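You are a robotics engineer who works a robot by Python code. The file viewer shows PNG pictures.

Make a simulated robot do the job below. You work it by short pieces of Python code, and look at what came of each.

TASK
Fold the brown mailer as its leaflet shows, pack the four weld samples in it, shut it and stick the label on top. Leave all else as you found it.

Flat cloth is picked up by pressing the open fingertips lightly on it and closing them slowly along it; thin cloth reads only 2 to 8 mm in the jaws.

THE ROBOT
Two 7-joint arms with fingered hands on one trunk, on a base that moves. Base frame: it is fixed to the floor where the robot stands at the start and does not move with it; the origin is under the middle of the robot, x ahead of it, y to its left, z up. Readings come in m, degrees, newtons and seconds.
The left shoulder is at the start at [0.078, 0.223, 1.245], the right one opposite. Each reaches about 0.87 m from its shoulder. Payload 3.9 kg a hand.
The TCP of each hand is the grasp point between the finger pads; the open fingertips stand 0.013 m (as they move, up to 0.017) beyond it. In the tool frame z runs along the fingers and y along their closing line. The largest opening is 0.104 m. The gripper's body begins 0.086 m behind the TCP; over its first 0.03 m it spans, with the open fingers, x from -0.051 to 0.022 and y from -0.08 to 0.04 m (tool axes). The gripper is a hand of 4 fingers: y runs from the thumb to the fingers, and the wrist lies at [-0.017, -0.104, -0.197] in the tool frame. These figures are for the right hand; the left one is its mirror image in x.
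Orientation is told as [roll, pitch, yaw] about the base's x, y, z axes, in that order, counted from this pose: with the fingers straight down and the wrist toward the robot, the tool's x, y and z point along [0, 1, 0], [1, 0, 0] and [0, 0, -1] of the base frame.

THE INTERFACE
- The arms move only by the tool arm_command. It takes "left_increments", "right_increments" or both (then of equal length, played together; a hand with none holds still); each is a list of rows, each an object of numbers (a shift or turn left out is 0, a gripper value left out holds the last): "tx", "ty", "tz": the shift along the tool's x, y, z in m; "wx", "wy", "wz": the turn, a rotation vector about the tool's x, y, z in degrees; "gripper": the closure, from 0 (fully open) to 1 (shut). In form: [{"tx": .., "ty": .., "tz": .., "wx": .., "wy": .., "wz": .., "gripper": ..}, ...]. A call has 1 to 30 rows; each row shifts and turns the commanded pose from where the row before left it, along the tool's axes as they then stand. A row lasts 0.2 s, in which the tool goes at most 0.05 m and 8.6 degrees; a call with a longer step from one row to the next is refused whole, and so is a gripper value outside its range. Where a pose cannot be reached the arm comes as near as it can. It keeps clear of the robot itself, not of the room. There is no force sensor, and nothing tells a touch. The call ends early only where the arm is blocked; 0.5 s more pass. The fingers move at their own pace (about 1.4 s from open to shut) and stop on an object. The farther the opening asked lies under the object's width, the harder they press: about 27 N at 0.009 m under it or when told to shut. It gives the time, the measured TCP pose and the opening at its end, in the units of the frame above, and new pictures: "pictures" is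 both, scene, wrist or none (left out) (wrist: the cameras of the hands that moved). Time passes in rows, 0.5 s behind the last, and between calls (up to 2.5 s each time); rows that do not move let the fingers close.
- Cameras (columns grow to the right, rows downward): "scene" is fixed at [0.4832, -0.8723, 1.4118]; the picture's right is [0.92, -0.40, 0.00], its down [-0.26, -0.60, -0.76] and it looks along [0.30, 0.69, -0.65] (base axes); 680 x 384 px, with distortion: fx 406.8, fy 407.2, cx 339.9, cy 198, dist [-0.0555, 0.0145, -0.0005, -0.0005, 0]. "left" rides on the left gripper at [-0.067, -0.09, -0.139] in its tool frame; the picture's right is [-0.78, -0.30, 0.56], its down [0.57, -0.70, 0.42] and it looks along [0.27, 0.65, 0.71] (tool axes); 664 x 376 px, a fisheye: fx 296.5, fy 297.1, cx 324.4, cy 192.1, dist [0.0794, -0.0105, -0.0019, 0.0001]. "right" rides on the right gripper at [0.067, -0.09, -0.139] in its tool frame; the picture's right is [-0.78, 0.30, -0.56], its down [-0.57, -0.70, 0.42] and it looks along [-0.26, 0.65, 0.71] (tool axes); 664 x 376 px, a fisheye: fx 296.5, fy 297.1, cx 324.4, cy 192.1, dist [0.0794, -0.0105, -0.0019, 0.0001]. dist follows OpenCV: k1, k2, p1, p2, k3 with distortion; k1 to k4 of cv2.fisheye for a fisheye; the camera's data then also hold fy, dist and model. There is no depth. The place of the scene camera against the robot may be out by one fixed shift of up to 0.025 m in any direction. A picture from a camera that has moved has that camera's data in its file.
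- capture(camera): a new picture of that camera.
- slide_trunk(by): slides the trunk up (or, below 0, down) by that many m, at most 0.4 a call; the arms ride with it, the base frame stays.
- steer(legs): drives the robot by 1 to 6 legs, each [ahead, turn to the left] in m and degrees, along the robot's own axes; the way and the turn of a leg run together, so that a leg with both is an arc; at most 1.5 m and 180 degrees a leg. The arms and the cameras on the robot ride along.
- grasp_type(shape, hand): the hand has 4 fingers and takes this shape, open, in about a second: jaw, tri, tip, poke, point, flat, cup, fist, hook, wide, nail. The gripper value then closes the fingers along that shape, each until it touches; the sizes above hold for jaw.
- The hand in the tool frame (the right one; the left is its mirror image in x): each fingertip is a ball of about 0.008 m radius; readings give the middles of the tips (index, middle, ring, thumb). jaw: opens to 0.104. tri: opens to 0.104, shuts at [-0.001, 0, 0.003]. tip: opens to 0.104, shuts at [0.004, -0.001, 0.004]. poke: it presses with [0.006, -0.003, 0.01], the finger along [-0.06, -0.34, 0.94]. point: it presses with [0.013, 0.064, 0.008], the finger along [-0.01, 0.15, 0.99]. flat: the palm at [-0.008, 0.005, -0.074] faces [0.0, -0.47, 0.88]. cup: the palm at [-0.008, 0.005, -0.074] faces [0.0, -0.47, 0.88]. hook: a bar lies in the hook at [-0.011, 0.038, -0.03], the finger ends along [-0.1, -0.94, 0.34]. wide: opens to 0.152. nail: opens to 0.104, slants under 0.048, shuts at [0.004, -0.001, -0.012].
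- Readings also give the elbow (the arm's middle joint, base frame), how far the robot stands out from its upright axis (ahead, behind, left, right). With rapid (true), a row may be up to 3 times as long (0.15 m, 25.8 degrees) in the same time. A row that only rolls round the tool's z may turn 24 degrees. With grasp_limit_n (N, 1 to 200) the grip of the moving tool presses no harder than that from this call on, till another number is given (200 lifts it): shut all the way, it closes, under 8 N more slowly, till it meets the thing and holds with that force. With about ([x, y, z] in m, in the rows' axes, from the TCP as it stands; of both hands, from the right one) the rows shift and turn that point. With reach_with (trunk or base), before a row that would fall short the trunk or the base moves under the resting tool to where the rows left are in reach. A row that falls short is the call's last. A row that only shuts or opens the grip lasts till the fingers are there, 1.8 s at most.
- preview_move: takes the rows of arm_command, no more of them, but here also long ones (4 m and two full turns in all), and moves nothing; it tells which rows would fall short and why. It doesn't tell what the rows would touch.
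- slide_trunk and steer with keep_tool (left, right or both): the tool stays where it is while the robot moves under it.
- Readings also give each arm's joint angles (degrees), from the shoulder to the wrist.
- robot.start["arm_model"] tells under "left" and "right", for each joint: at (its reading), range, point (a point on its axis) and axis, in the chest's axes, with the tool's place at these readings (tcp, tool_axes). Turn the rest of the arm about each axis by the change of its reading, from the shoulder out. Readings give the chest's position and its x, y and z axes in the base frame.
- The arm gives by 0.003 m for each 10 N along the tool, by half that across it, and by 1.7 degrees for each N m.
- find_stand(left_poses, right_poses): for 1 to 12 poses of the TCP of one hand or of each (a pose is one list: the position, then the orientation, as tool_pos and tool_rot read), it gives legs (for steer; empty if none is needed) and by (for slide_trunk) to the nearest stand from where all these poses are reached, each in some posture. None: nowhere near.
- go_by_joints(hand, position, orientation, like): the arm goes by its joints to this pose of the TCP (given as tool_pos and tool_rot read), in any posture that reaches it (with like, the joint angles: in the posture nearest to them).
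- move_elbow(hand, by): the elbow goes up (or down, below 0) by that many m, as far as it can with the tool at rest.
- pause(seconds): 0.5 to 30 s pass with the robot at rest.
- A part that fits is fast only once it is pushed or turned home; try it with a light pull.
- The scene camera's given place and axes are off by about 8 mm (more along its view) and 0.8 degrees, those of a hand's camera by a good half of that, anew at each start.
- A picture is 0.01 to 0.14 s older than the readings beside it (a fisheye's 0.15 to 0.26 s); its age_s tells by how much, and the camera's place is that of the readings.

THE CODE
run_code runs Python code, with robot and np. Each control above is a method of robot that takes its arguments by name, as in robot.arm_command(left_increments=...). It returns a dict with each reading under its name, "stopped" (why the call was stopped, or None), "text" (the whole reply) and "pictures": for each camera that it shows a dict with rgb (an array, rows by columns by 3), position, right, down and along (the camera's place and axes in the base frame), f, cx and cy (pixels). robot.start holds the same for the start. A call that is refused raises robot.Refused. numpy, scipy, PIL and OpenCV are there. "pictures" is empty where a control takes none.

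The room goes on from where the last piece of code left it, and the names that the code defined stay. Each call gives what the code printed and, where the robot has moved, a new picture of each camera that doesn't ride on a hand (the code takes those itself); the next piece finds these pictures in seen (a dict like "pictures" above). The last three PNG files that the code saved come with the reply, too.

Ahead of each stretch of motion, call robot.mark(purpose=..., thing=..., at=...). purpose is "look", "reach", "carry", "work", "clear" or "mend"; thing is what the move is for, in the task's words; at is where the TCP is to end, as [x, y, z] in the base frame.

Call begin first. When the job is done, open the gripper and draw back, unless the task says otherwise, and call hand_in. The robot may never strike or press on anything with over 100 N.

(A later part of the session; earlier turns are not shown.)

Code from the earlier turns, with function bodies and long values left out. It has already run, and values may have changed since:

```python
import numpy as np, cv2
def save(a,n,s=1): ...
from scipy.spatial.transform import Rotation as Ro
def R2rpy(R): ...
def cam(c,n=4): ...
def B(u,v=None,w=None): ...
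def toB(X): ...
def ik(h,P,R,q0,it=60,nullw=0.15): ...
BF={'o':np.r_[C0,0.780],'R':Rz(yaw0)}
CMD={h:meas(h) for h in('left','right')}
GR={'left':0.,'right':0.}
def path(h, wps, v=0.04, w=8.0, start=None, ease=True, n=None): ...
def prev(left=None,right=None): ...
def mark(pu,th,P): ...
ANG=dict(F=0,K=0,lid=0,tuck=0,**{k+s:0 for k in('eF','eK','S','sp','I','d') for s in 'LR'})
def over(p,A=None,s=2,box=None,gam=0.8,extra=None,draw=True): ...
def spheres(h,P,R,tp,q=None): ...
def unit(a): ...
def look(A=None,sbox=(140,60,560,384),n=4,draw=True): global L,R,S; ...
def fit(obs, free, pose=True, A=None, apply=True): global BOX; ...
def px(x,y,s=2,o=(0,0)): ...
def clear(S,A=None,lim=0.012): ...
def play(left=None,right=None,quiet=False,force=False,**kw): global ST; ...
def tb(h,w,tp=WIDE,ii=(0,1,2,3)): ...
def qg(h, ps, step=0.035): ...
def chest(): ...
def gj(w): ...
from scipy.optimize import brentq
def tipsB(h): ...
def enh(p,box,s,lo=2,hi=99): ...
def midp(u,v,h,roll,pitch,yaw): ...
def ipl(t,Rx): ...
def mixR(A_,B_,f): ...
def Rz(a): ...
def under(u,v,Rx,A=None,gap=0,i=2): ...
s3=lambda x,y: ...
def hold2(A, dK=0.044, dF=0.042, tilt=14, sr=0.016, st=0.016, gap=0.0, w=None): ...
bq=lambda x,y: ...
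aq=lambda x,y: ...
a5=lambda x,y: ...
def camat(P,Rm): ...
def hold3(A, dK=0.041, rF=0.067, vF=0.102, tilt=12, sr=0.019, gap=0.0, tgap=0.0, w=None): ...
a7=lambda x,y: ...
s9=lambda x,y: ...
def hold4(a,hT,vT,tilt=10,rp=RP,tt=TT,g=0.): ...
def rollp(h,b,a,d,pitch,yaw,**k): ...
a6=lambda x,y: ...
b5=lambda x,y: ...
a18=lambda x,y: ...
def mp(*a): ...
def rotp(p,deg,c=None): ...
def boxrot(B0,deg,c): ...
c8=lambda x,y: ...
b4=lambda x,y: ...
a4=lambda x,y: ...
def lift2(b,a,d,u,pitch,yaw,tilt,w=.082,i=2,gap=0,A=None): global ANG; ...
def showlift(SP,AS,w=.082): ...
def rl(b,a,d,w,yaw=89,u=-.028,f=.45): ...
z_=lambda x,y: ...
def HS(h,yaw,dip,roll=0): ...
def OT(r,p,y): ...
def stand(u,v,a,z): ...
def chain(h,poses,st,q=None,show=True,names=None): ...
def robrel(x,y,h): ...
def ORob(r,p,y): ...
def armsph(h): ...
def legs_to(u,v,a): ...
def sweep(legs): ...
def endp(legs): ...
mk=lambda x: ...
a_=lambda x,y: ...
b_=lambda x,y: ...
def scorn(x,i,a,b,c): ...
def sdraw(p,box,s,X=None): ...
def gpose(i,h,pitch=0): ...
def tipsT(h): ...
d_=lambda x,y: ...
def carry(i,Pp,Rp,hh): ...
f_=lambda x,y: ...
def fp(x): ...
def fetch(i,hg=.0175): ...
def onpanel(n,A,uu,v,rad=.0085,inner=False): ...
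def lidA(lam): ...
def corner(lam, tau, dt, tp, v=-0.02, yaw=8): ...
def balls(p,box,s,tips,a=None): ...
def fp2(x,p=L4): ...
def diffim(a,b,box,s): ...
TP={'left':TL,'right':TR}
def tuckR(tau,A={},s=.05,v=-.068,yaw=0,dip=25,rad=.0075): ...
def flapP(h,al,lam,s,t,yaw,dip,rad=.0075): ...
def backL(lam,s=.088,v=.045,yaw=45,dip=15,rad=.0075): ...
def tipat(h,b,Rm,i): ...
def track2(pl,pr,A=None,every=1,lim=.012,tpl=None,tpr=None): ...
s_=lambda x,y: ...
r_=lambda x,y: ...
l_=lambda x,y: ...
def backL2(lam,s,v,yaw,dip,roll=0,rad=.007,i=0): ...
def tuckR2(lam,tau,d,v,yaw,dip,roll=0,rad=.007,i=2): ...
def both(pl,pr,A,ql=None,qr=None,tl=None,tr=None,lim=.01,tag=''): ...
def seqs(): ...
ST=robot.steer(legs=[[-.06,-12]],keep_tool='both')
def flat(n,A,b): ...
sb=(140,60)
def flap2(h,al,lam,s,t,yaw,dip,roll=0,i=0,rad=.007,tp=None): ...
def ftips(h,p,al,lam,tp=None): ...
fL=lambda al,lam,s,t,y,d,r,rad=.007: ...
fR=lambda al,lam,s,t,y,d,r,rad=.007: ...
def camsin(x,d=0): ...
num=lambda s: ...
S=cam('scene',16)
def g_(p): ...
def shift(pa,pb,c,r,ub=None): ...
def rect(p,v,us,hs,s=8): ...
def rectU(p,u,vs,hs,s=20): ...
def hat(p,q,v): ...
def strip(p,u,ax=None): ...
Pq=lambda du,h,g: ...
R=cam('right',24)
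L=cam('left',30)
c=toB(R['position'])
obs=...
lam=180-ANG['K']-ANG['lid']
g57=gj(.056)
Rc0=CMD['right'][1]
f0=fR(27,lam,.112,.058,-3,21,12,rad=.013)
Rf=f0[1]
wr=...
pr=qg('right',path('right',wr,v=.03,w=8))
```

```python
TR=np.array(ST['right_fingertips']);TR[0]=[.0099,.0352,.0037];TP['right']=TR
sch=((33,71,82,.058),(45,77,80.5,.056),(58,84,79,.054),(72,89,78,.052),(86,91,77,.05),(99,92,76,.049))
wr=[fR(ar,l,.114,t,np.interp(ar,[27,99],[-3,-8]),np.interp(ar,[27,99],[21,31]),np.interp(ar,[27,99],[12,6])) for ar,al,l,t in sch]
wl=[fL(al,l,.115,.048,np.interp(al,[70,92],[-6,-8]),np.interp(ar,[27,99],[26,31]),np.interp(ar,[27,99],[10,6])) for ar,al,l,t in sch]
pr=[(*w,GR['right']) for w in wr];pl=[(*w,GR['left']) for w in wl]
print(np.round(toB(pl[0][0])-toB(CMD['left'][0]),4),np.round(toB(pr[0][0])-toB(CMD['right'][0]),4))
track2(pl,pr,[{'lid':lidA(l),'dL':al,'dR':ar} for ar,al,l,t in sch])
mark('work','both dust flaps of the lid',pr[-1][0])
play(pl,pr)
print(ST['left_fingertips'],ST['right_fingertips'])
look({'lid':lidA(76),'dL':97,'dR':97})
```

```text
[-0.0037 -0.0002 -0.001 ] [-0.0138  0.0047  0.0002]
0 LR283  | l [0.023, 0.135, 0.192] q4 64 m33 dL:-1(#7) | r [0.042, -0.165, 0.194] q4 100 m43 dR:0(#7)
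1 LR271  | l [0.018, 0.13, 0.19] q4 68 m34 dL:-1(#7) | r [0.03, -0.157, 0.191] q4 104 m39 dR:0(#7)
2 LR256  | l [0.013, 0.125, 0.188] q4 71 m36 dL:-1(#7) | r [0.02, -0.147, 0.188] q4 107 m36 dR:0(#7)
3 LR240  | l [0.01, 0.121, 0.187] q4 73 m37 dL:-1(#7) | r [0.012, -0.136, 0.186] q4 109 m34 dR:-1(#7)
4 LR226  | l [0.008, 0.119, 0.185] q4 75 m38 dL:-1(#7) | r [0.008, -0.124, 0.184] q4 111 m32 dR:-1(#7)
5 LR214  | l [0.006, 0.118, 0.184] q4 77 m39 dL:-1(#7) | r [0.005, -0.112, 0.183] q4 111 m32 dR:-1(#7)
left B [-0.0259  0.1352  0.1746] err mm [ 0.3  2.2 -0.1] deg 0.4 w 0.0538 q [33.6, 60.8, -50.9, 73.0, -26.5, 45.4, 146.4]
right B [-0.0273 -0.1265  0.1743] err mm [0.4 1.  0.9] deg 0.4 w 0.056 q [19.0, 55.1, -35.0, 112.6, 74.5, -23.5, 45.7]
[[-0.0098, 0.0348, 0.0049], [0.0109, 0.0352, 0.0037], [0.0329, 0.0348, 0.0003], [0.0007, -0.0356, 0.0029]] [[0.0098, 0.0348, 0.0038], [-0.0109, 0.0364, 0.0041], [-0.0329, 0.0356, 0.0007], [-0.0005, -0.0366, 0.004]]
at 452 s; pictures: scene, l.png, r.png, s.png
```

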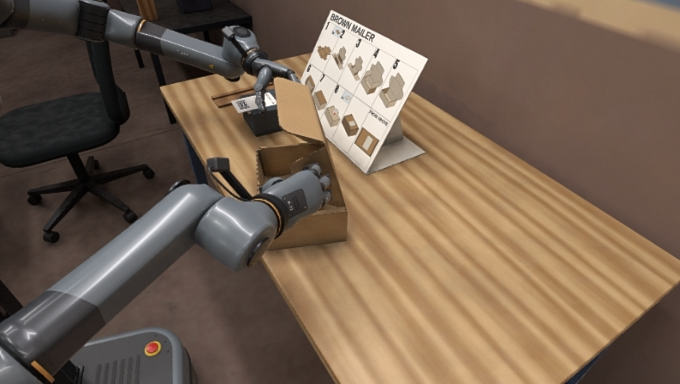

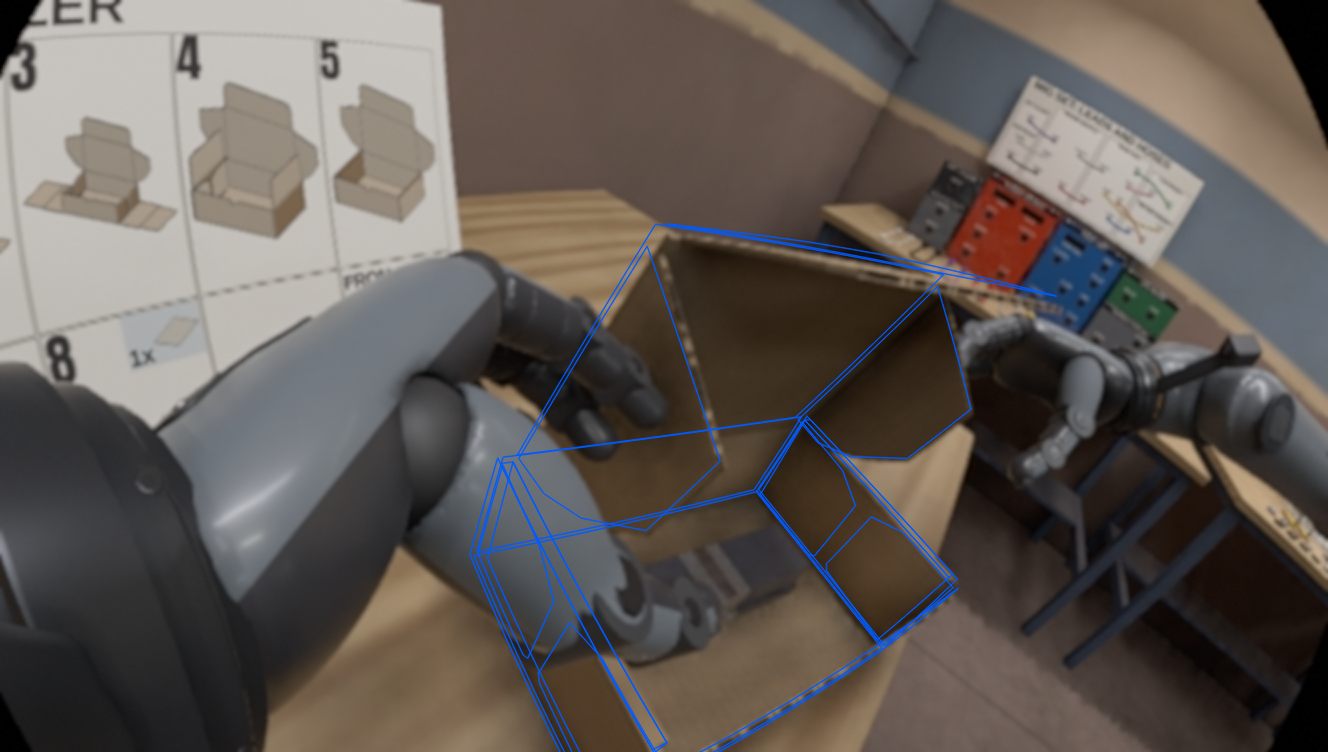

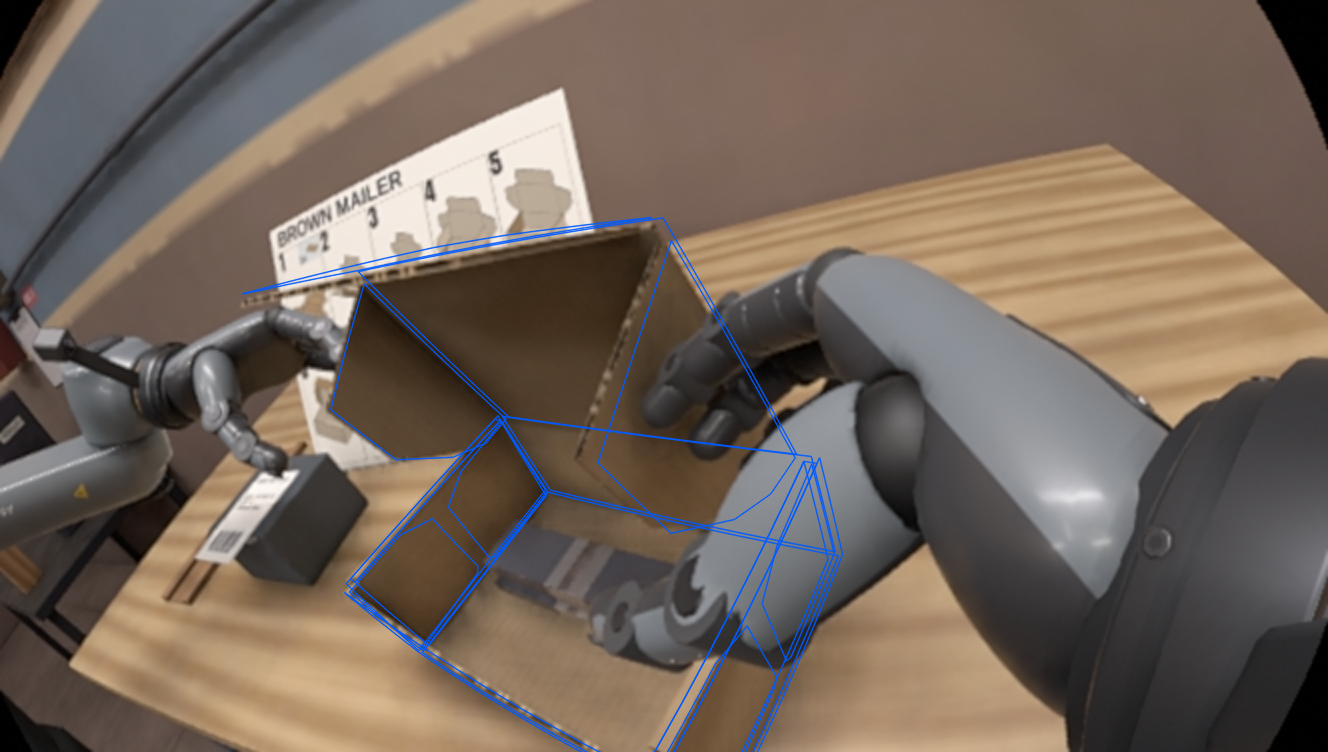

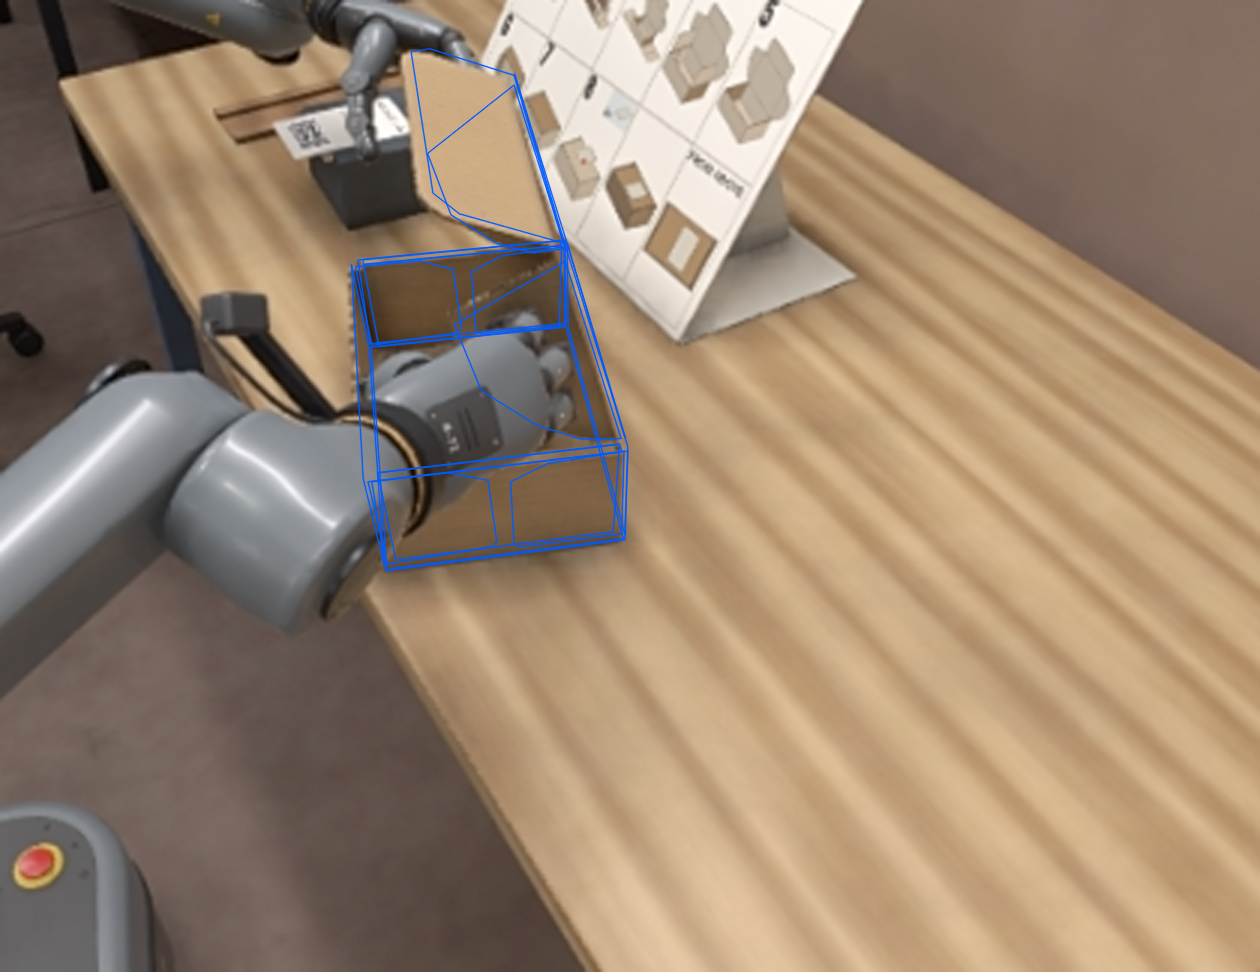

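```python
A0={'lid':lidA(74.3),'dL':95,'dR':99};fl=flat('dL',A0,tipsB('left')[0]);fr_=flat('dR',A0,tipsB('right')[0]);print(fl,fr_)
lams=[72,68.5,64.5,60,55.5,51,47.5,46]
pl=[(*fL(92,l,fl[0]-.162,fl[1]-.111,-8,np.interp(l,[46,74],[38,31]),np.interp(l,[46,74],[0,6])),GR['left']) for l in lams]
pr=[(*fR(98,l,fr_[0]-.162,-fr_[1]-.111,-8,np.interp(l,[46,74],[38,31]),np.interp(l,[46,74],[0,6])),GR['right']) for l in lams]
print(np.round(toB(pl[0][0])-toB(CMD['left'][0]),4),np.round(toB(pr[0][0])-toB(CMD['right'][0]),4))
track2(pl,pr,[{'lid':lidA(l),'dL':95,'dR':99} for l in lams],every=2,lim=.02)
mark('work','lid of the mailer: lower it with the dust flaps inside',pr[-1][0])
play(pl,pr)
print(ST['left_fingertips'],ST['right_fingertips'])
look({'lid':lidA(47),'dL':97,'dR':100})
```

```text
[ 0.2776  0.155  -0.0096] [ 0.2781 -0.1564 -0.0052]
[-0.0033  0.0001 -0.0034] [-0.004  -0.0013 -0.0021]
0 LR216  | l [0.003, 0.118, 0.18] q4 74 m28 dL:1(#7) | r [0.001, -0.114, 0.18] q4 113 m30 dR:0(#7)
2 LR216  | l [-0.009, 0.118, 0.169] q4 80 m33 dL:1(#7) | r [-0.01, -0.114, 0.169] q4 115 m28 dR:0(#7)
4 LR216  | l [-0.021, 0.118, 0.154] q4 86 m38 dL:1(#7) | r [-0.023, -0.114, 0.154] q4 117 m26 dR:0(#7)
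6 LR216  | l [-0.03, 0.118, 0.139] q4 90 m42 dL:1(#7) | r [-0.031, -0.114, 0.139] q4 117 m26 SR:20(#33) spR:20(#33) dR:0(#7)
7 LR216  | l [-0.032, 0.118, 0.136] q4 90 m44 dL:1(#7) | r [-0.033, -0.114, 0.136] q4 117 m26 SR:18(#33) spR:18(#33) dR:0(#7)
left B [-0.0646  0.1319  0.1309] err mm [ 0.3 -0.2 -0.4] deg 0.1 w 0.0538 q [29.6, 67.4, -54.5, 83.4, -32.1, 35.4, 151.3]
right B [-0.0659 -0.1264  0.1298] err mm [ 1.1  1.6 -0.6] deg 0.2 w 0.0561 q [10.9, 51.2, -35.0, 117.9, 50.7, -31.0, 60.8]
[[-0.0098, 0.0339, 0.0041], [0.0114, 0.0354, 0.0034], [0.0329, 0.0348, 0.0003], [0.0007, -0.0356, 0.0029]] [[0.0098, 0.0348, 0.0038], [-0.0109, 0.0364, 0.0041], [-0.0329, 0.0356, 0.0007], [-0.0005, -0.0366, 0.004]]
at 454 s; pictures: scene, l.png, r.png, s.png
```

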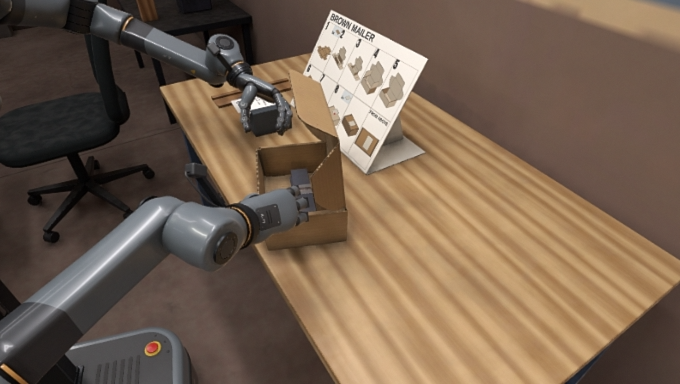

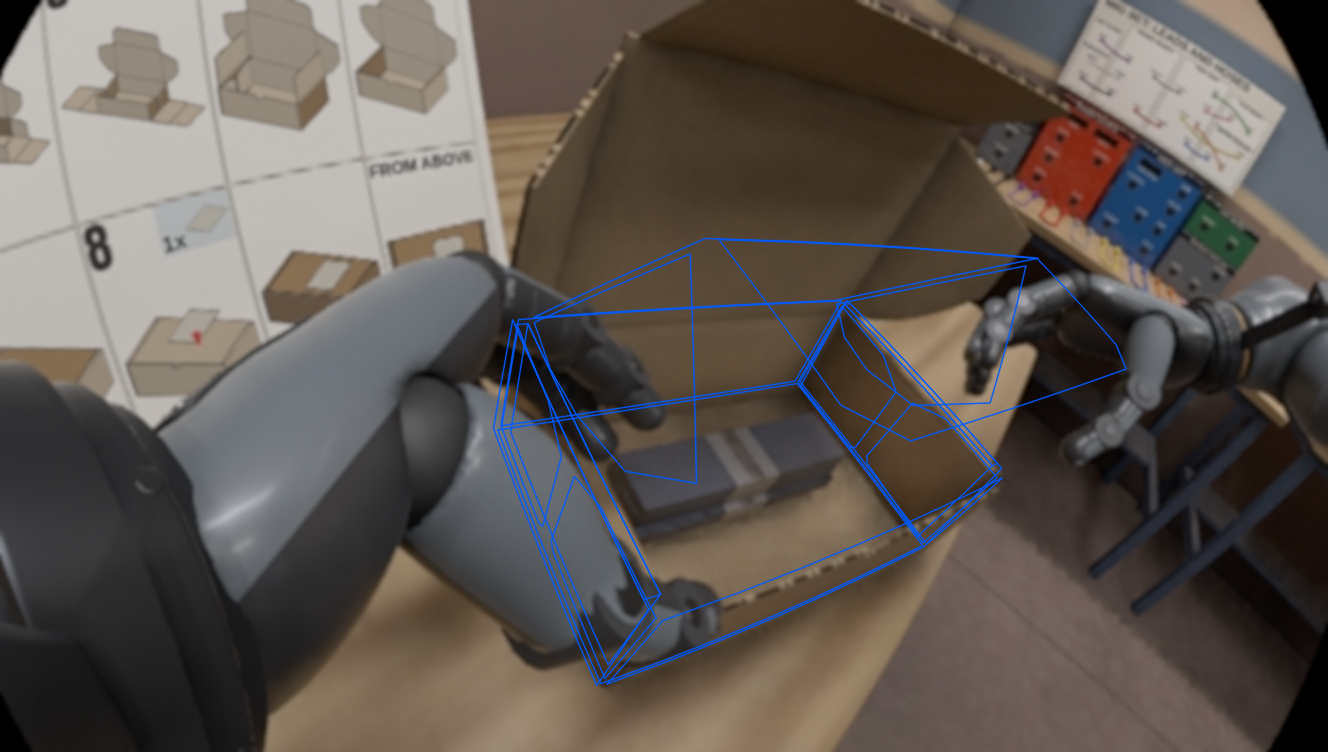

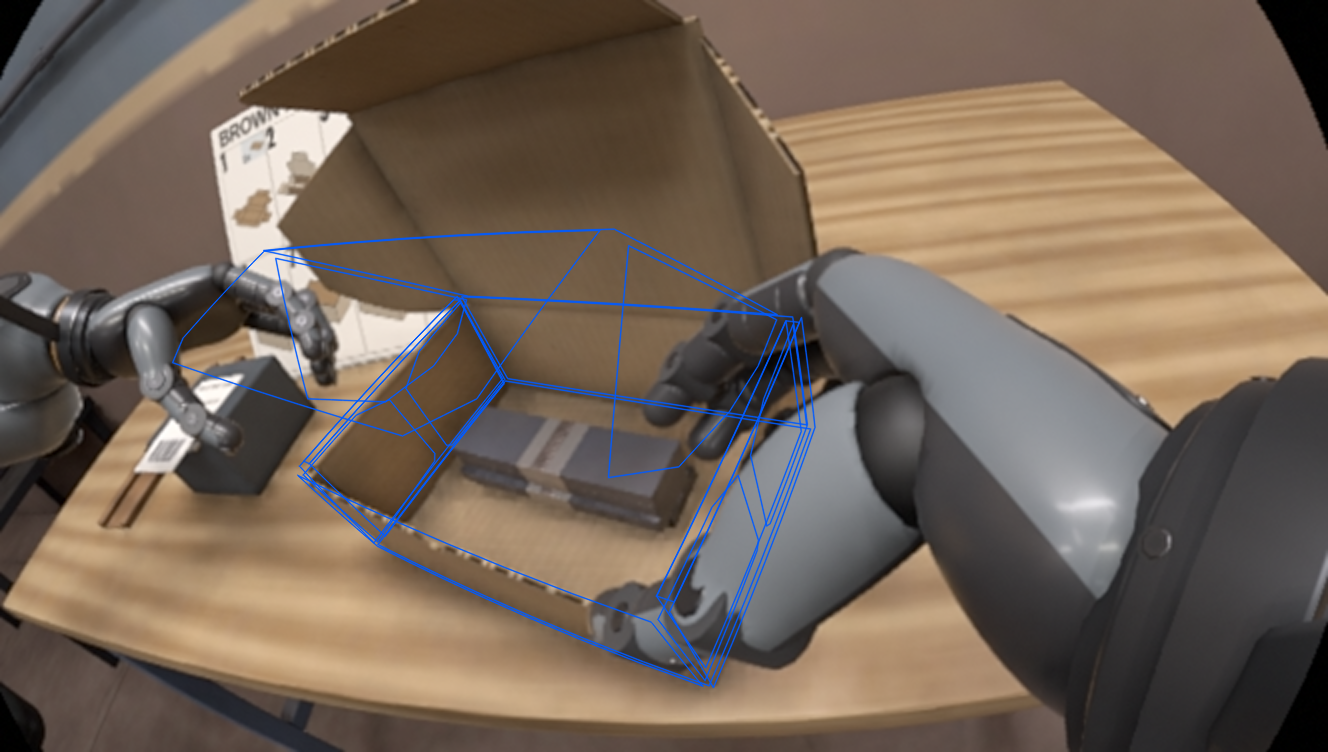

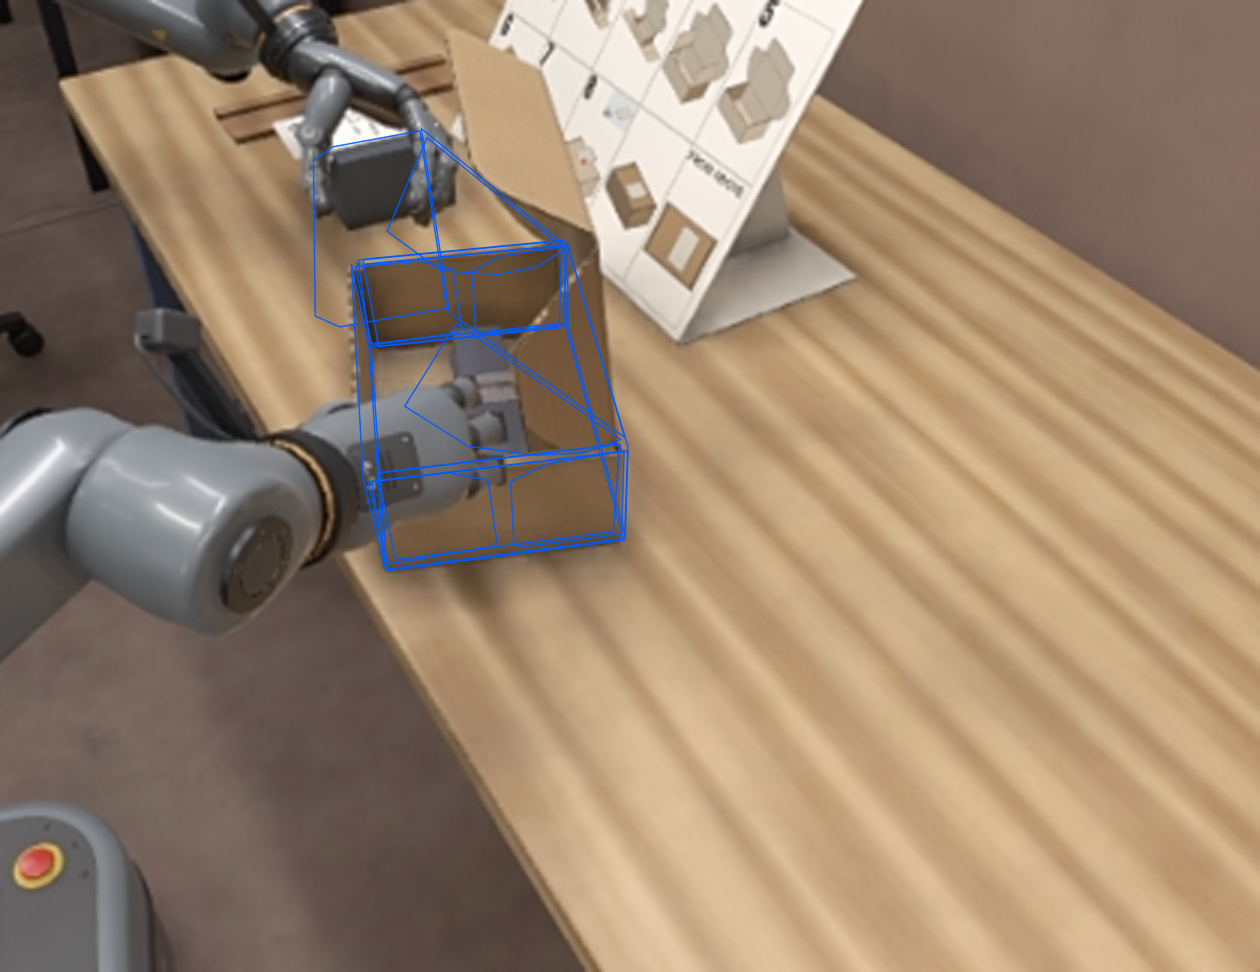

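```python
obs=[(L,px(631,34),'lid',.316,.112),(L,px(533,182),'dL',.282,.186),(L,px(1033,228),'dR',.282,-.186),(L,px(975,300),'dR',.228,-.186),(L,px(1062,105),'tuck',.388,-.098),(L,px(962,128),'lid',.316,-.112),
(R,px(279,227),'dL',.282,.186),(R,px(330,290),'dL',.228,.186),(R,px(690,20),'lid',.316,-.112),(R,px(800,172),'dR',.282,-.186),(R,px(240,98),'tuck',.388,.098),(R,px(351,115),'lid',.316,.112),
(S,px(596,232,3,sb),'lid',.316,-.112,0),(S,px(541,67,3,sb),'lid',.316,.112,0),(S,px(513,350,3,sb),'dR',.282,-.186),(S,px(627,540,3,sb),'SR',.081,-.1235,0),(S,px(387,571,3,sb),'SR',-.081,-.1235,0),(S,px(349,269,3,sb),'F',-.162,.119),(S,px(374,349,3,sb),'floor',-.0785,.115,.003),
(L,px(1002,478),'F',-.162,-.119),(R,px(299,475),'F',-.162,.119),(R,px(503,381),'floor',.0785,.115,.003),(L,px(800,383),'floor',.0785,-.115,.003)]
ANG.update(dL=55,dR=55,lid=6)
fit(obs,['lid','dL','dR','tuck','K','F'])
print(180-ANG['K']-ANG['lid'])
save(over(L),'l.png');save(over(R),'r.png')
```

```text
box [ -0.0535   0.2083 -22.0839] {'lid': 7.7, 'dL': 54.5, 'dR': 52.8, 'tuck': 53.6, 'K': 89.0, 'F': 87.1} res [-4.2 -5.7 -0.7  2.3 -1.9  2.5  1.2 -2.9  3.6  1.6 -0.1 -4.8 -2.6 -0.9 -2.1 -0.7  4.1 -3.6  0.7  3.2 -2.4 -1.4 -3.2 -3.6  2.   2.7  1.2  0.1 -0.2  2.5 -1.3
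  0.8 -1.2  0.5  0.8 -1.4 -0.4  0.5  0.1  0.4 -0.2  0.   3.6  0.7 -2.8  1.3]
83.21604991219873
at 454 s; pictures: l.png, r.png
```

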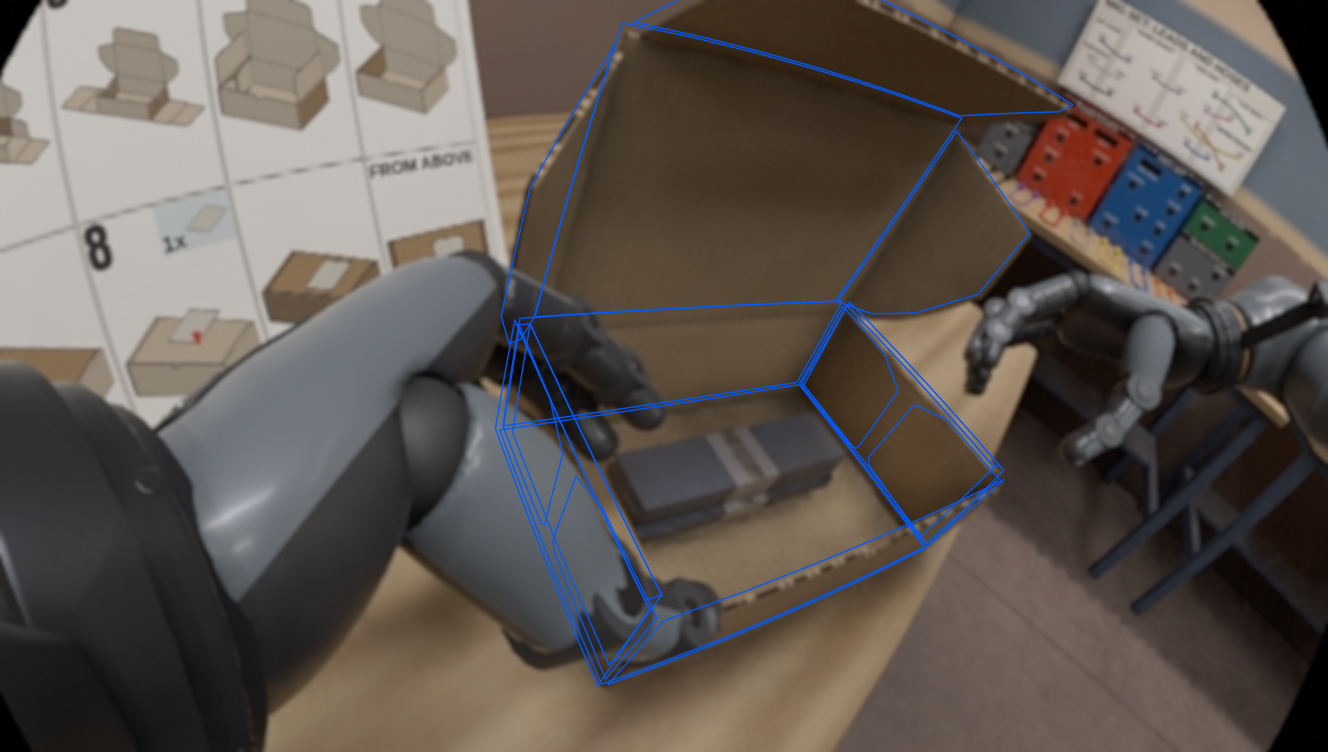

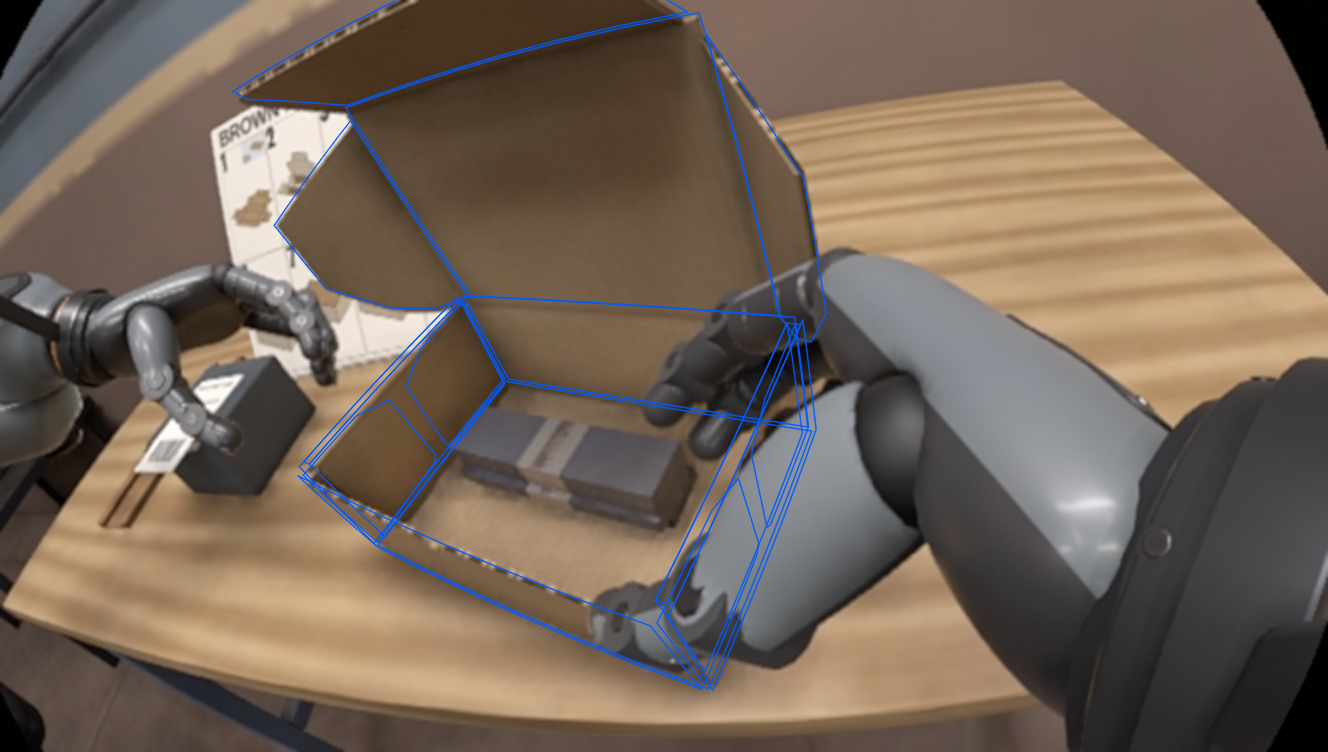

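```python
def chordpose(Tt,Tf,psi,tp=None,i=0):
    tp=TR if tp is None else tp
    def fr(e,z): e=unit(e);z=unit(z-e*(z@e));return np.c_[e,z,np.cross(e,z)]
    e=unit(Tf-Tt);zz=Ro.from_rotvec(e*np.radians(psi)).apply(unit(np.array([0,0,-1.])+e*e[2]))
    Rm=fr(e,zz)@fr(tp[i]-tp[3],np.array([0,0,1.])).T
    return Tf-Rm@tp[i],Rm
DCH=np.linalg.norm(TR[0]-TR[3]);print(DCH)
def cornerF(lam,al,t,st,sf,psi,rf=.0075,rt=.008):
    A={'lid':lidA(lam),'dR':al};Tt=onpanel('dR',A,.162+st,-(.111+t),rt)
    vf=brentq(lambda v:np.linalg.norm(onpanel('lid',A,.162+sf,v,rf)-Tt)-DCH,toB(Tt)[1],.05)
    return chordpose(Tt,onpanel('lid',A,.162+sf,vf,rf),psi)
def one(h,p,A,q=None,tp=None,lim=.012,tag=''):
    c,Rch=chest();q=np.array(ST[h+'_joint angles']) if q is None else q;tp=TP[h] if tp is None else tp
    q,e,m=ik(h,Rch.T@(p[0]-c),Rch.T@p[1],q,it=40,nullw=.1)
    print(tag,'rpy',np.round(R2rpy(BF['R'].T@p[1])).astype(int).tolist(),tb(h,p,tp,(0,3)),np.round(q).astype(int).tolist(),'m%d'%m,'E%.3f'%e if e>.002 else '',clear(spheres(h,p[0],p[1],tp,q),A,lim));return q
for ps0,ps1 in((55,20),(45,10),(35,0)):
    print('---');q=None
    for lam,al,t,k in((83,55,.048,0),(82,99,.046,0),(70,98,.045,.3),(55,98,.044,.7),(42,97,.042,1)):
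        q=one('right',cornerF(lam,al,t,.112,.118,ps0+(ps1-ps0)*k),{'lid':lidA(lam),'dR':al,'dL':97},q,tag='%d %d'%(lam,al))
```

```text
0.07254991385246437
---
83 55 rpy [55, -2, 49] [[0.077, -0.089, 0.203], [0.035, -0.147, 0.192]] [64, 26, -26, 32, 108, -84, -20] m30  lid:0(#7) dR:1(#46)
82 99 rpy [56, -4, 34] [[0.075, -0.07, 0.203], [0.02, -0.114, 0.189]] [43, 33, -24, 72, 100, -62, 3] m53  lid:0(#7) dR:0(#46)
70 98 rpy [46, -14, 36] [[0.051, -0.069, 0.199], [0.0, -0.115, 0.174]] [34, 34, -22, 86, 93, -56, -2] m57  lid:0(#7) dR:0(#46)
55 98 rpy [34, -26, 41] [[0.022, -0.068, 0.187], [-0.019, -0.115, 0.15]] [25, 35, -22, 98, 86, -47, -12] m46  lid:0(#7) dR:0(#46)
42 97 rpy [25, -33, 49] [[0.001, -0.067, 0.171], [-0.03, -0.116, 0.128]] [19, 33, -19, 100, 88, -46, -28] m44  lid:0(#7) dR:0(#46)
---
83 55 rpy [46, -3, 48] [[0.077, -0.089, 0.203], [0.035, -0.147, 0.192]] [57, 34, -32, 55, 107, -74, -13] m40  lid:0(#7) dR:1(#46)
82 99 rpy [46, -5, 33] [[0.075, -0.07, 0.203], [0.02, -0.114, 0.189]] [44, 40, -32, 81, 95, -54, 9] m60  lid:0(#7) dR:0(#46)
70 98 rpy [37, -15, 35] [[0.051, -0.069, 0.199], [0.0, -0.115, 0.174]] [36, 43, -32, 95, 85, -46, 7] m49  lid:0(#7) dR:0(#46)
55 98 rpy [25, -27, 40] [[0.022, -0.068, 0.187], [-0.019, -0.115, 0.15]] [26, 45, -34, 106, 73, -33, 2] m38  lid:0(#7) dR:0(#46)
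42 97 rpy [16, -35, 48] [[0.001, -0.067, 0.171], [-0.03, -0.116, 0.128]] [22, 46, -34, 108, 76, -26, -14] m35  lid:0(#7) dR:0(#46)
---
83 55 rpy [36, -4, 47] [[0.077, -0.089, 0.203], [0.035, -0.147, 0.192]] [55, 40, -38, 69, 103, -65, -9] m49  lid:0(#7) dR:1(#46)
82 99 rpy [36, -6, 32] [[0.075, -0.07, 0.203], [0.02, -0.114, 0.189]] [46, 46, -41, 89, 87, -47, 18] m54  lid:0(#7) dR:0(#46)
70 98 rpy [27, -16, 34] [[0.051, -0.069, 0.199], [0.0, -0.115, 0.174]] [39, 51, -43, 102, 72, -37, 21] m42  lid:0(#7) dR:0(#46)
55 98 rpy [15, -28, 39] [[0.022, -0.068, 0.187], [-0.019, -0.115, 0.15]] [28, 50, -44, 110, 45, -26, 26] m33  lid:0(#7) dR:0(#46)
42 97 rpy [6, -36, 48] [[0.001, -0.067, 0.171], [-0.03, -0.116, 0.128]] [21, 50, -44, 111, 36, -16, 20] m32  lid:0(#7) dR:0(#46)
at 454 s; pictures: none, as the robot has not moved
```

```python
ST_,SF_=.110,.127
c0_=cornerF(83.2,52.8,.05,ST_,SF_,45,rf=.012,rt=.013);Rc0=CMD['right'][1];Rf=c0_[1];zf=Rf[:,2]
print(tb('right',c0_,TR),R2rpy(BF['R'].T@Rf))
wr=[tipat('right',(-.03,-.172,.158),mixR(Rc0,Rf,.15),0),tipat('right',(.015,-.198,.195),mixR(Rc0,Rf,.45),0),tipat('right',(.078,-.165,.228),mixR(Rc0,Rf,.85),0),(c0_[0]-zf*.025+BF['R']@[.003,0,0],Rf),c0_]
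pr=path('right',wr,v=.03,w=7)
l0=fL(54.5,83.2,.115,.05,-5,27,9,rad=.017);Rl0=CMD['left'][1]
wl=[tipat('left',(-.028,.168,.158),mixR(Rl0,l0[1],.3),0),tipat('left',(.008,.186,.183),mixR(Rl0,l0[1],.7),0),l0]
pl=path('left',wl,v=.018,w=5)
track2(pl,pr,None)
prev(pl,pr);
```

```text
[[0.081, -0.099, 0.212], [0.094, -0.106, 0.198], [0.108, -0.117, 0.184], [0.039, -0.154, 0.19]] [ 46.4592 -11.7489  46.119 ]
0 LR242  | l [-0.034, 0.13, 0.14] q4 84 m26  | r [-0.034, -0.129, 0.14] q4 118 m25 
1 LR289  | l [-0.035, 0.15, 0.147] q4 83 m32  | r [-0.034, -0.156, 0.149] q4 119 m24 
2 LR325  | l [-0.031, 0.164, 0.154] q4 81 m36  | r [-0.026, -0.177, 0.162] q4 116 m27 
3 LR350  | l [-0.021, 0.171, 0.163] q4 79 m39  | r [-0.006, -0.194, 0.178] q4 108 m35 
4 LR362  | l [-0.005, 0.179, 0.174] q4 74 m40  | r [0.015, -0.198, 0.194] q4 100 m43 
5 LR358  | l [0.008, 0.185, 0.183] q4 70 m42  | r [0.036, -0.187, 0.209] q4 91 m52 
6 LR343  | l [0.02, 0.181, 0.189] q4 67 m43  | r [0.061, -0.174, 0.223] q4 80 m49 
7 LR316  | l [0.033, 0.165, 0.193] q4 65 m44  | r [0.082, -0.162, 0.228] q4 66 m42 
8 LR277  | l [0.039, 0.155, 0.195] q4 65 m45 dL:9(#7) | r [0.096, -0.131, 0.229] q4 56 m39 
9 LR252  | r [0.091, -0.106, 0.224] q4 56 m39 
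10 LR241  | r [0.082, -0.099, 0.212] q4 59 m41 lid:5(#7) dR:7(#46)
11 rows: every row is in reach
left fingertips at the last pose, as now bent (base frame): [[0.751, -0.077, 0.975], [0.759, -0.069, 0.957], [0.766, -0.058, 0.939], [0.69, -0.046, 0.957]]
right fingertips at the last pose, as now bent (base frame): [[0.738, -0.335, 0.992], [0.749, -0.344, 0.977], [0.761, -0.358, 0.964], [0.684, -0.379, 0.971]]
at 454 s; pictures: scene
```

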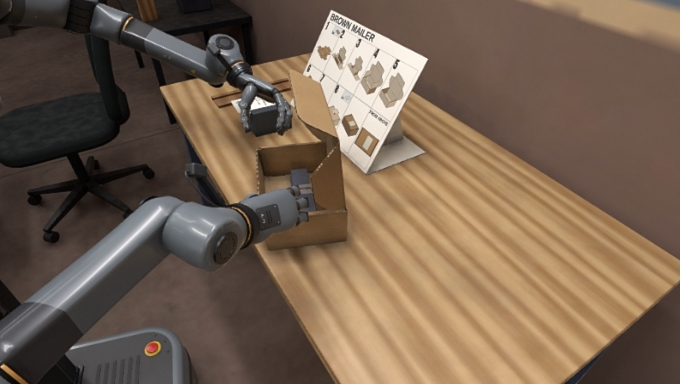

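```python
mark('mend','lid and dust flaps of the mailer, after the fingers slid off',c0_[0])
play(pl,pr)
print(tipsB('left'),tipsB('right'))
look()
```

```text
left B [0.007  0.1667 0.1839] err mm [-0.1 -1.6  0.5] deg 0.3 w 0.0538 q [37.9, 55.0, -51.1, 58.5, -20.9, 54.0, 141.2]
right B [ 0.0653 -0.1307  0.1997] err mm [ 0.5 -0.7 -0.9] deg 0.2 w 0.0562 q [51.7, 35.8, -28.5, 59.3, 110.9, -69.3, -19.3]
[[ 0.0379  0.1536  0.1956]
 [ 0.0436  0.1631  0.1774]
 [ 0.0475  0.1752  0.1598]
 [-0.0279  0.17    0.1768]] [[ 0.0823 -0.0988  0.2114]
 [ 0.0948 -0.1066  0.1965]
 [ 0.1089 -0.1174  0.183 ]
 [ 0.039  -0.1543  0.1893]]
at 456 s; pictures: scene, l.png, r.png, s.png
```

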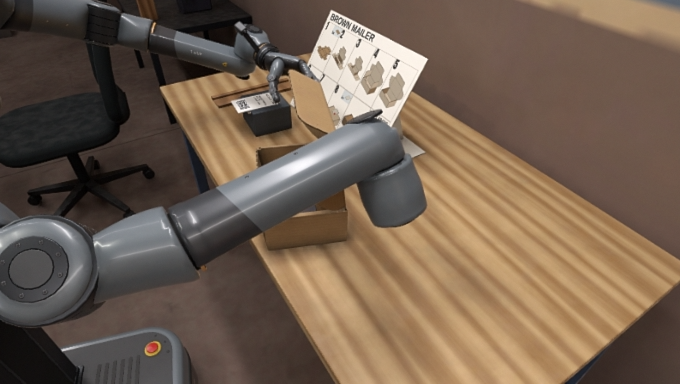

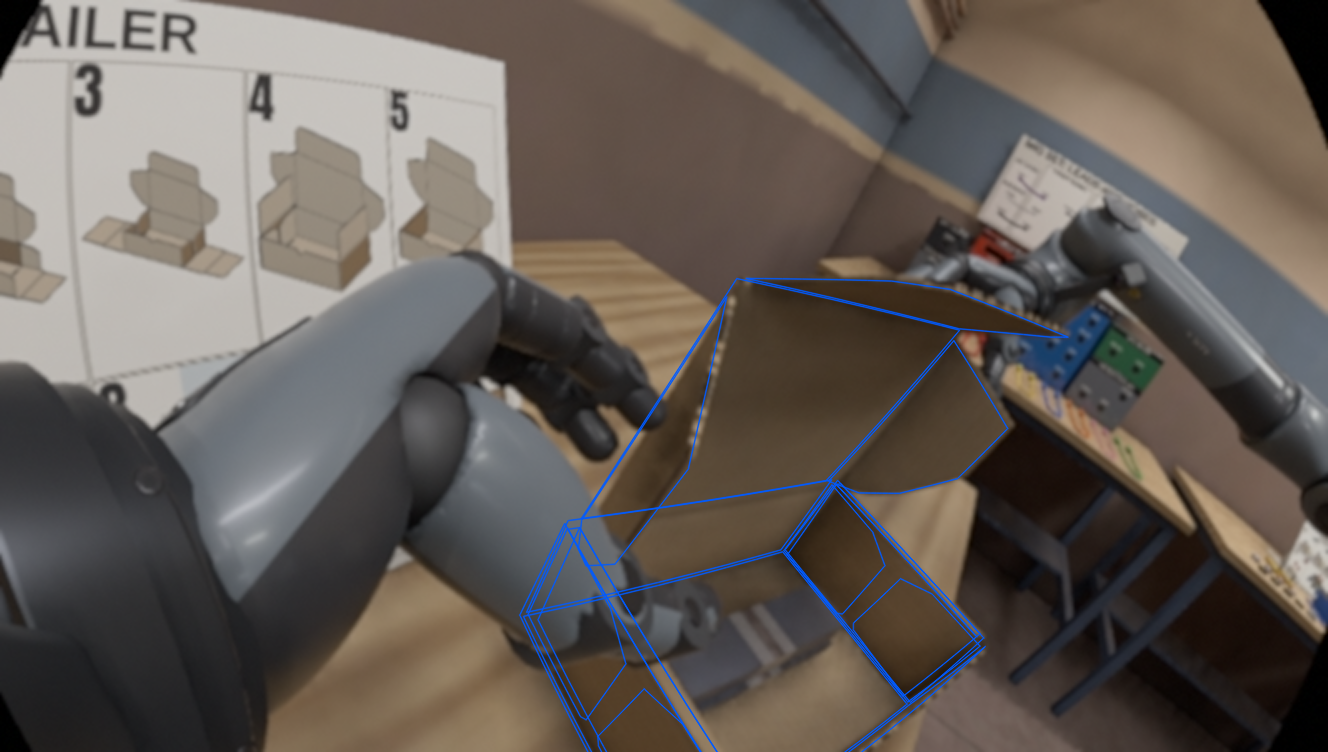

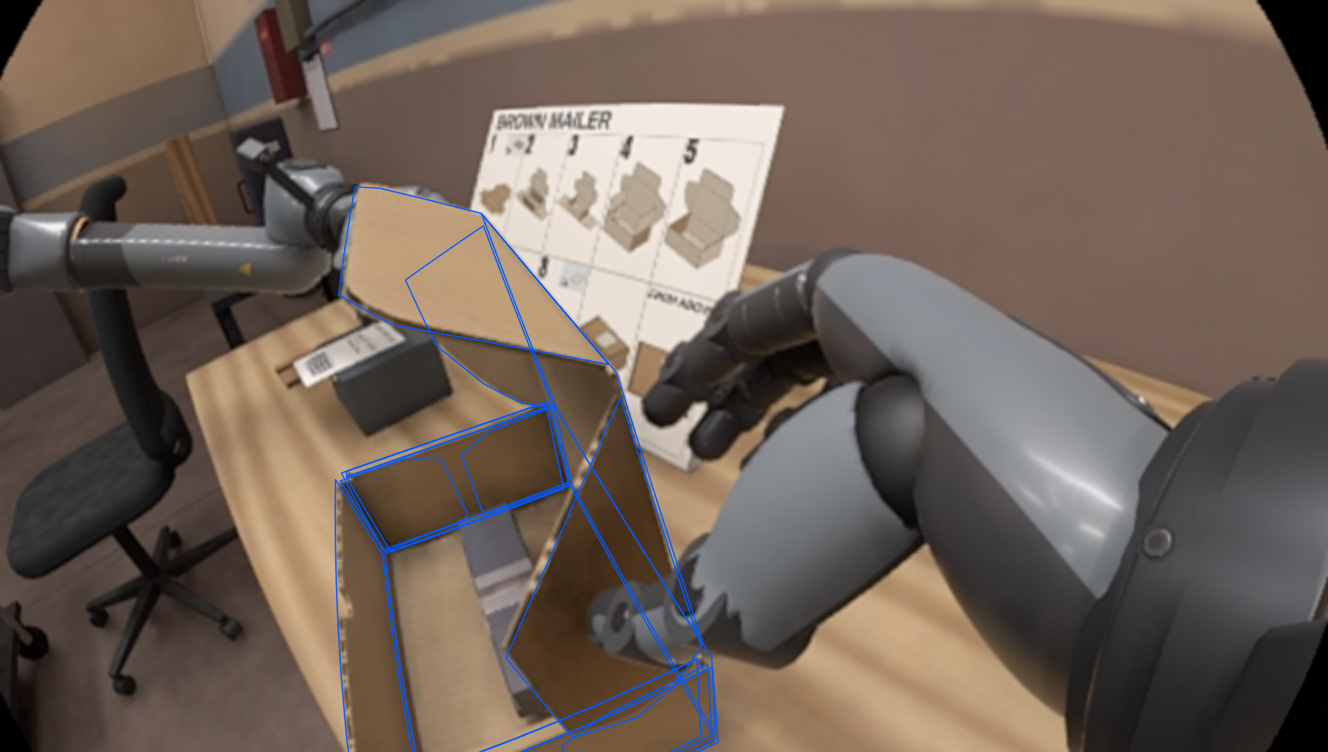

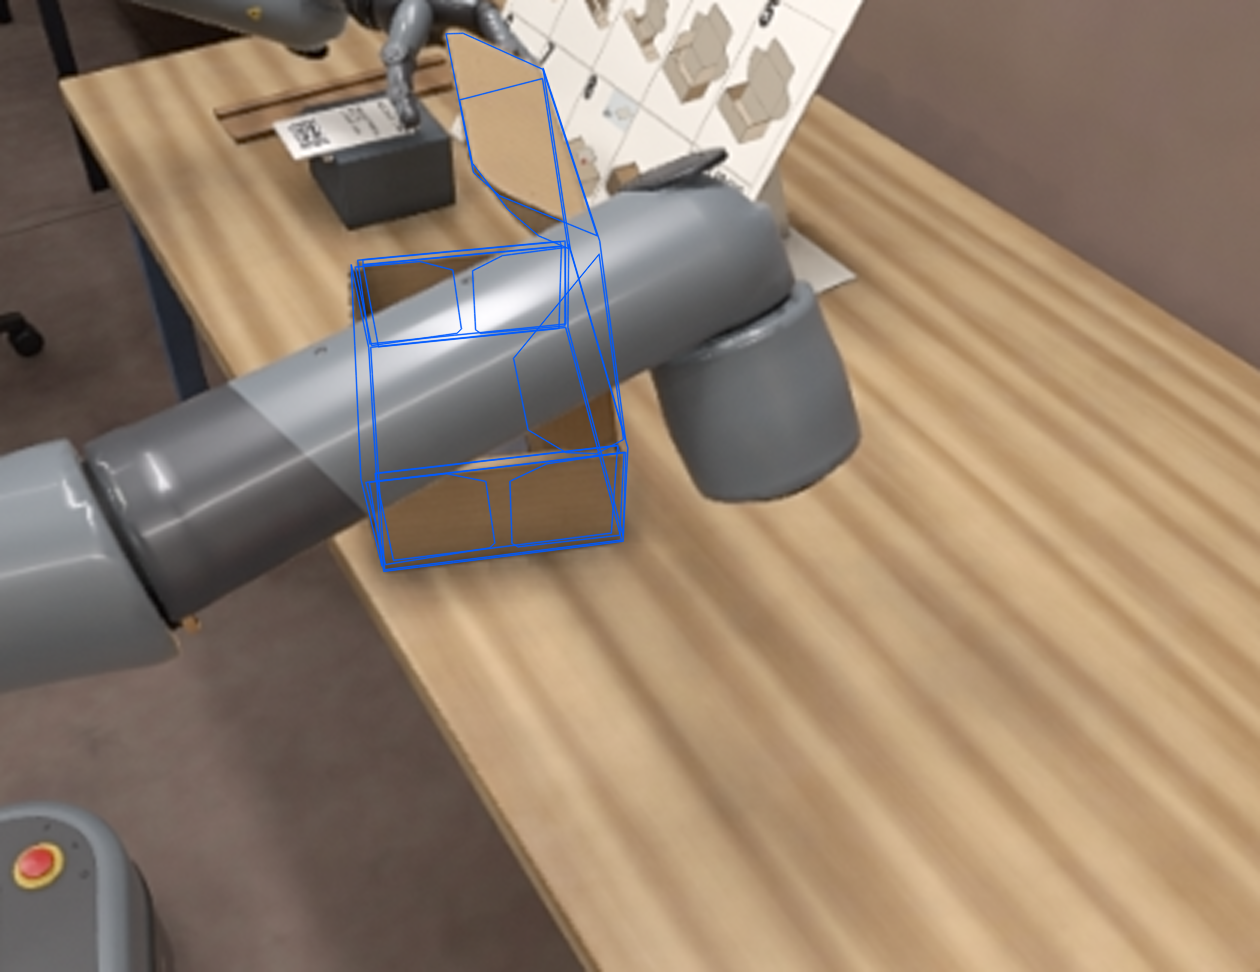

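```python
sch=((55,54,83),(66,63,82),(78,74,81),(89,84,80),(97,91,78.5),(98,92,75.5),(98,92,72),(98,92,68.5),(98,92,65))
psi=lambda l:np.interp(l,[42,82],[18,45])
pr=[(*cornerF(l,ar,np.interp(ar,[55,98],[.05,.046]),ST_,SF_,psi(l)),GR['right']) for ar,al,l in sch]
pl=[(*fL(al,l,.115,np.interp(al,[54,92],[.05,.046]),np.interp(al,[54,92],[-5,-8]),np.interp(l,[42,74,83],[39,31,27]),np.interp(l,[42,74,83],[0,6,9])),GR['left']) for ar,al,l in sch]
track2(pl,pr,[{'lid':lidA(l),'dL':al,'dR':ar} for ar,al,l in sch],every=2)
mark('work','dust flaps and lid of the mailer',pr[-1][0])
play(pl,pr)
print(ST['left_fingertips'],ST['right_fingertips'])
look({'lid':lidA(65),'dL':97,'dR':98})
```

```text
0 LR229  | l [0.033, 0.147, 0.194] q4 62 m32 dL:-1(#7) | r [0.077, -0.093, 0.212] q4 61 m45 lid:1(#7) dR:2(#46)
2 LR209  | l [0.021, 0.133, 0.191] q4 68 m36 dL:-1(#7) | r [0.073, -0.086, 0.211] q4 81 m60 lid:1(#7) dR:2(#46)
4 LR185  | l [0.014, 0.119, 0.188] q4 73 m39 dL:-1(#7) | r [0.067, -0.074, 0.211] q4 88 m55 lid:1(#7) dR:2(#46)
6 LR183  | l [0.002, 0.118, 0.179] q4 79 m42 dL:-1(#7) | r [0.053, -0.073, 0.208] q4 93 m50 lid:1(#7) dR:2(#46)
8 LR183  | l [-0.009, 0.118, 0.169] q4 83 m45 dL:-1(#7) | r [0.038, -0.073, 0.204] q4 97 m46 lid:1(#7) dR:2(#46)
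left B [-0.04    0.1344  0.1612] err mm [1.  1.5 0.5] deg 0.4 w 0.0533 q [31.3, 62.4, -50.8, 76.4, -29.0, 42.9, 147.8]
right B [ 0.0196 -0.1008  0.1859] err mm [ 0.6 -1.9  1.3] deg 0.2 w 0.0567 q [29.8, 46.0, -31.5, 98.4, 96.8, -33.0, -9.7]
[[-0.0098, 0.0339, 0.0041], [0.0114, 0.0354, 0.0034], [0.0329, 0.0348, 0.0003], [0.0007, -0.0356, 0.0029]] [[0.0101, 0.0369, 0.0053], [-0.0109, 0.0364, 0.0041], [-0.0329, 0.0356, 0.0007], [0.0018, -0.0358, 0.0031]]
at 458 s; pictures: scene, l.png, r.png, s.png
```

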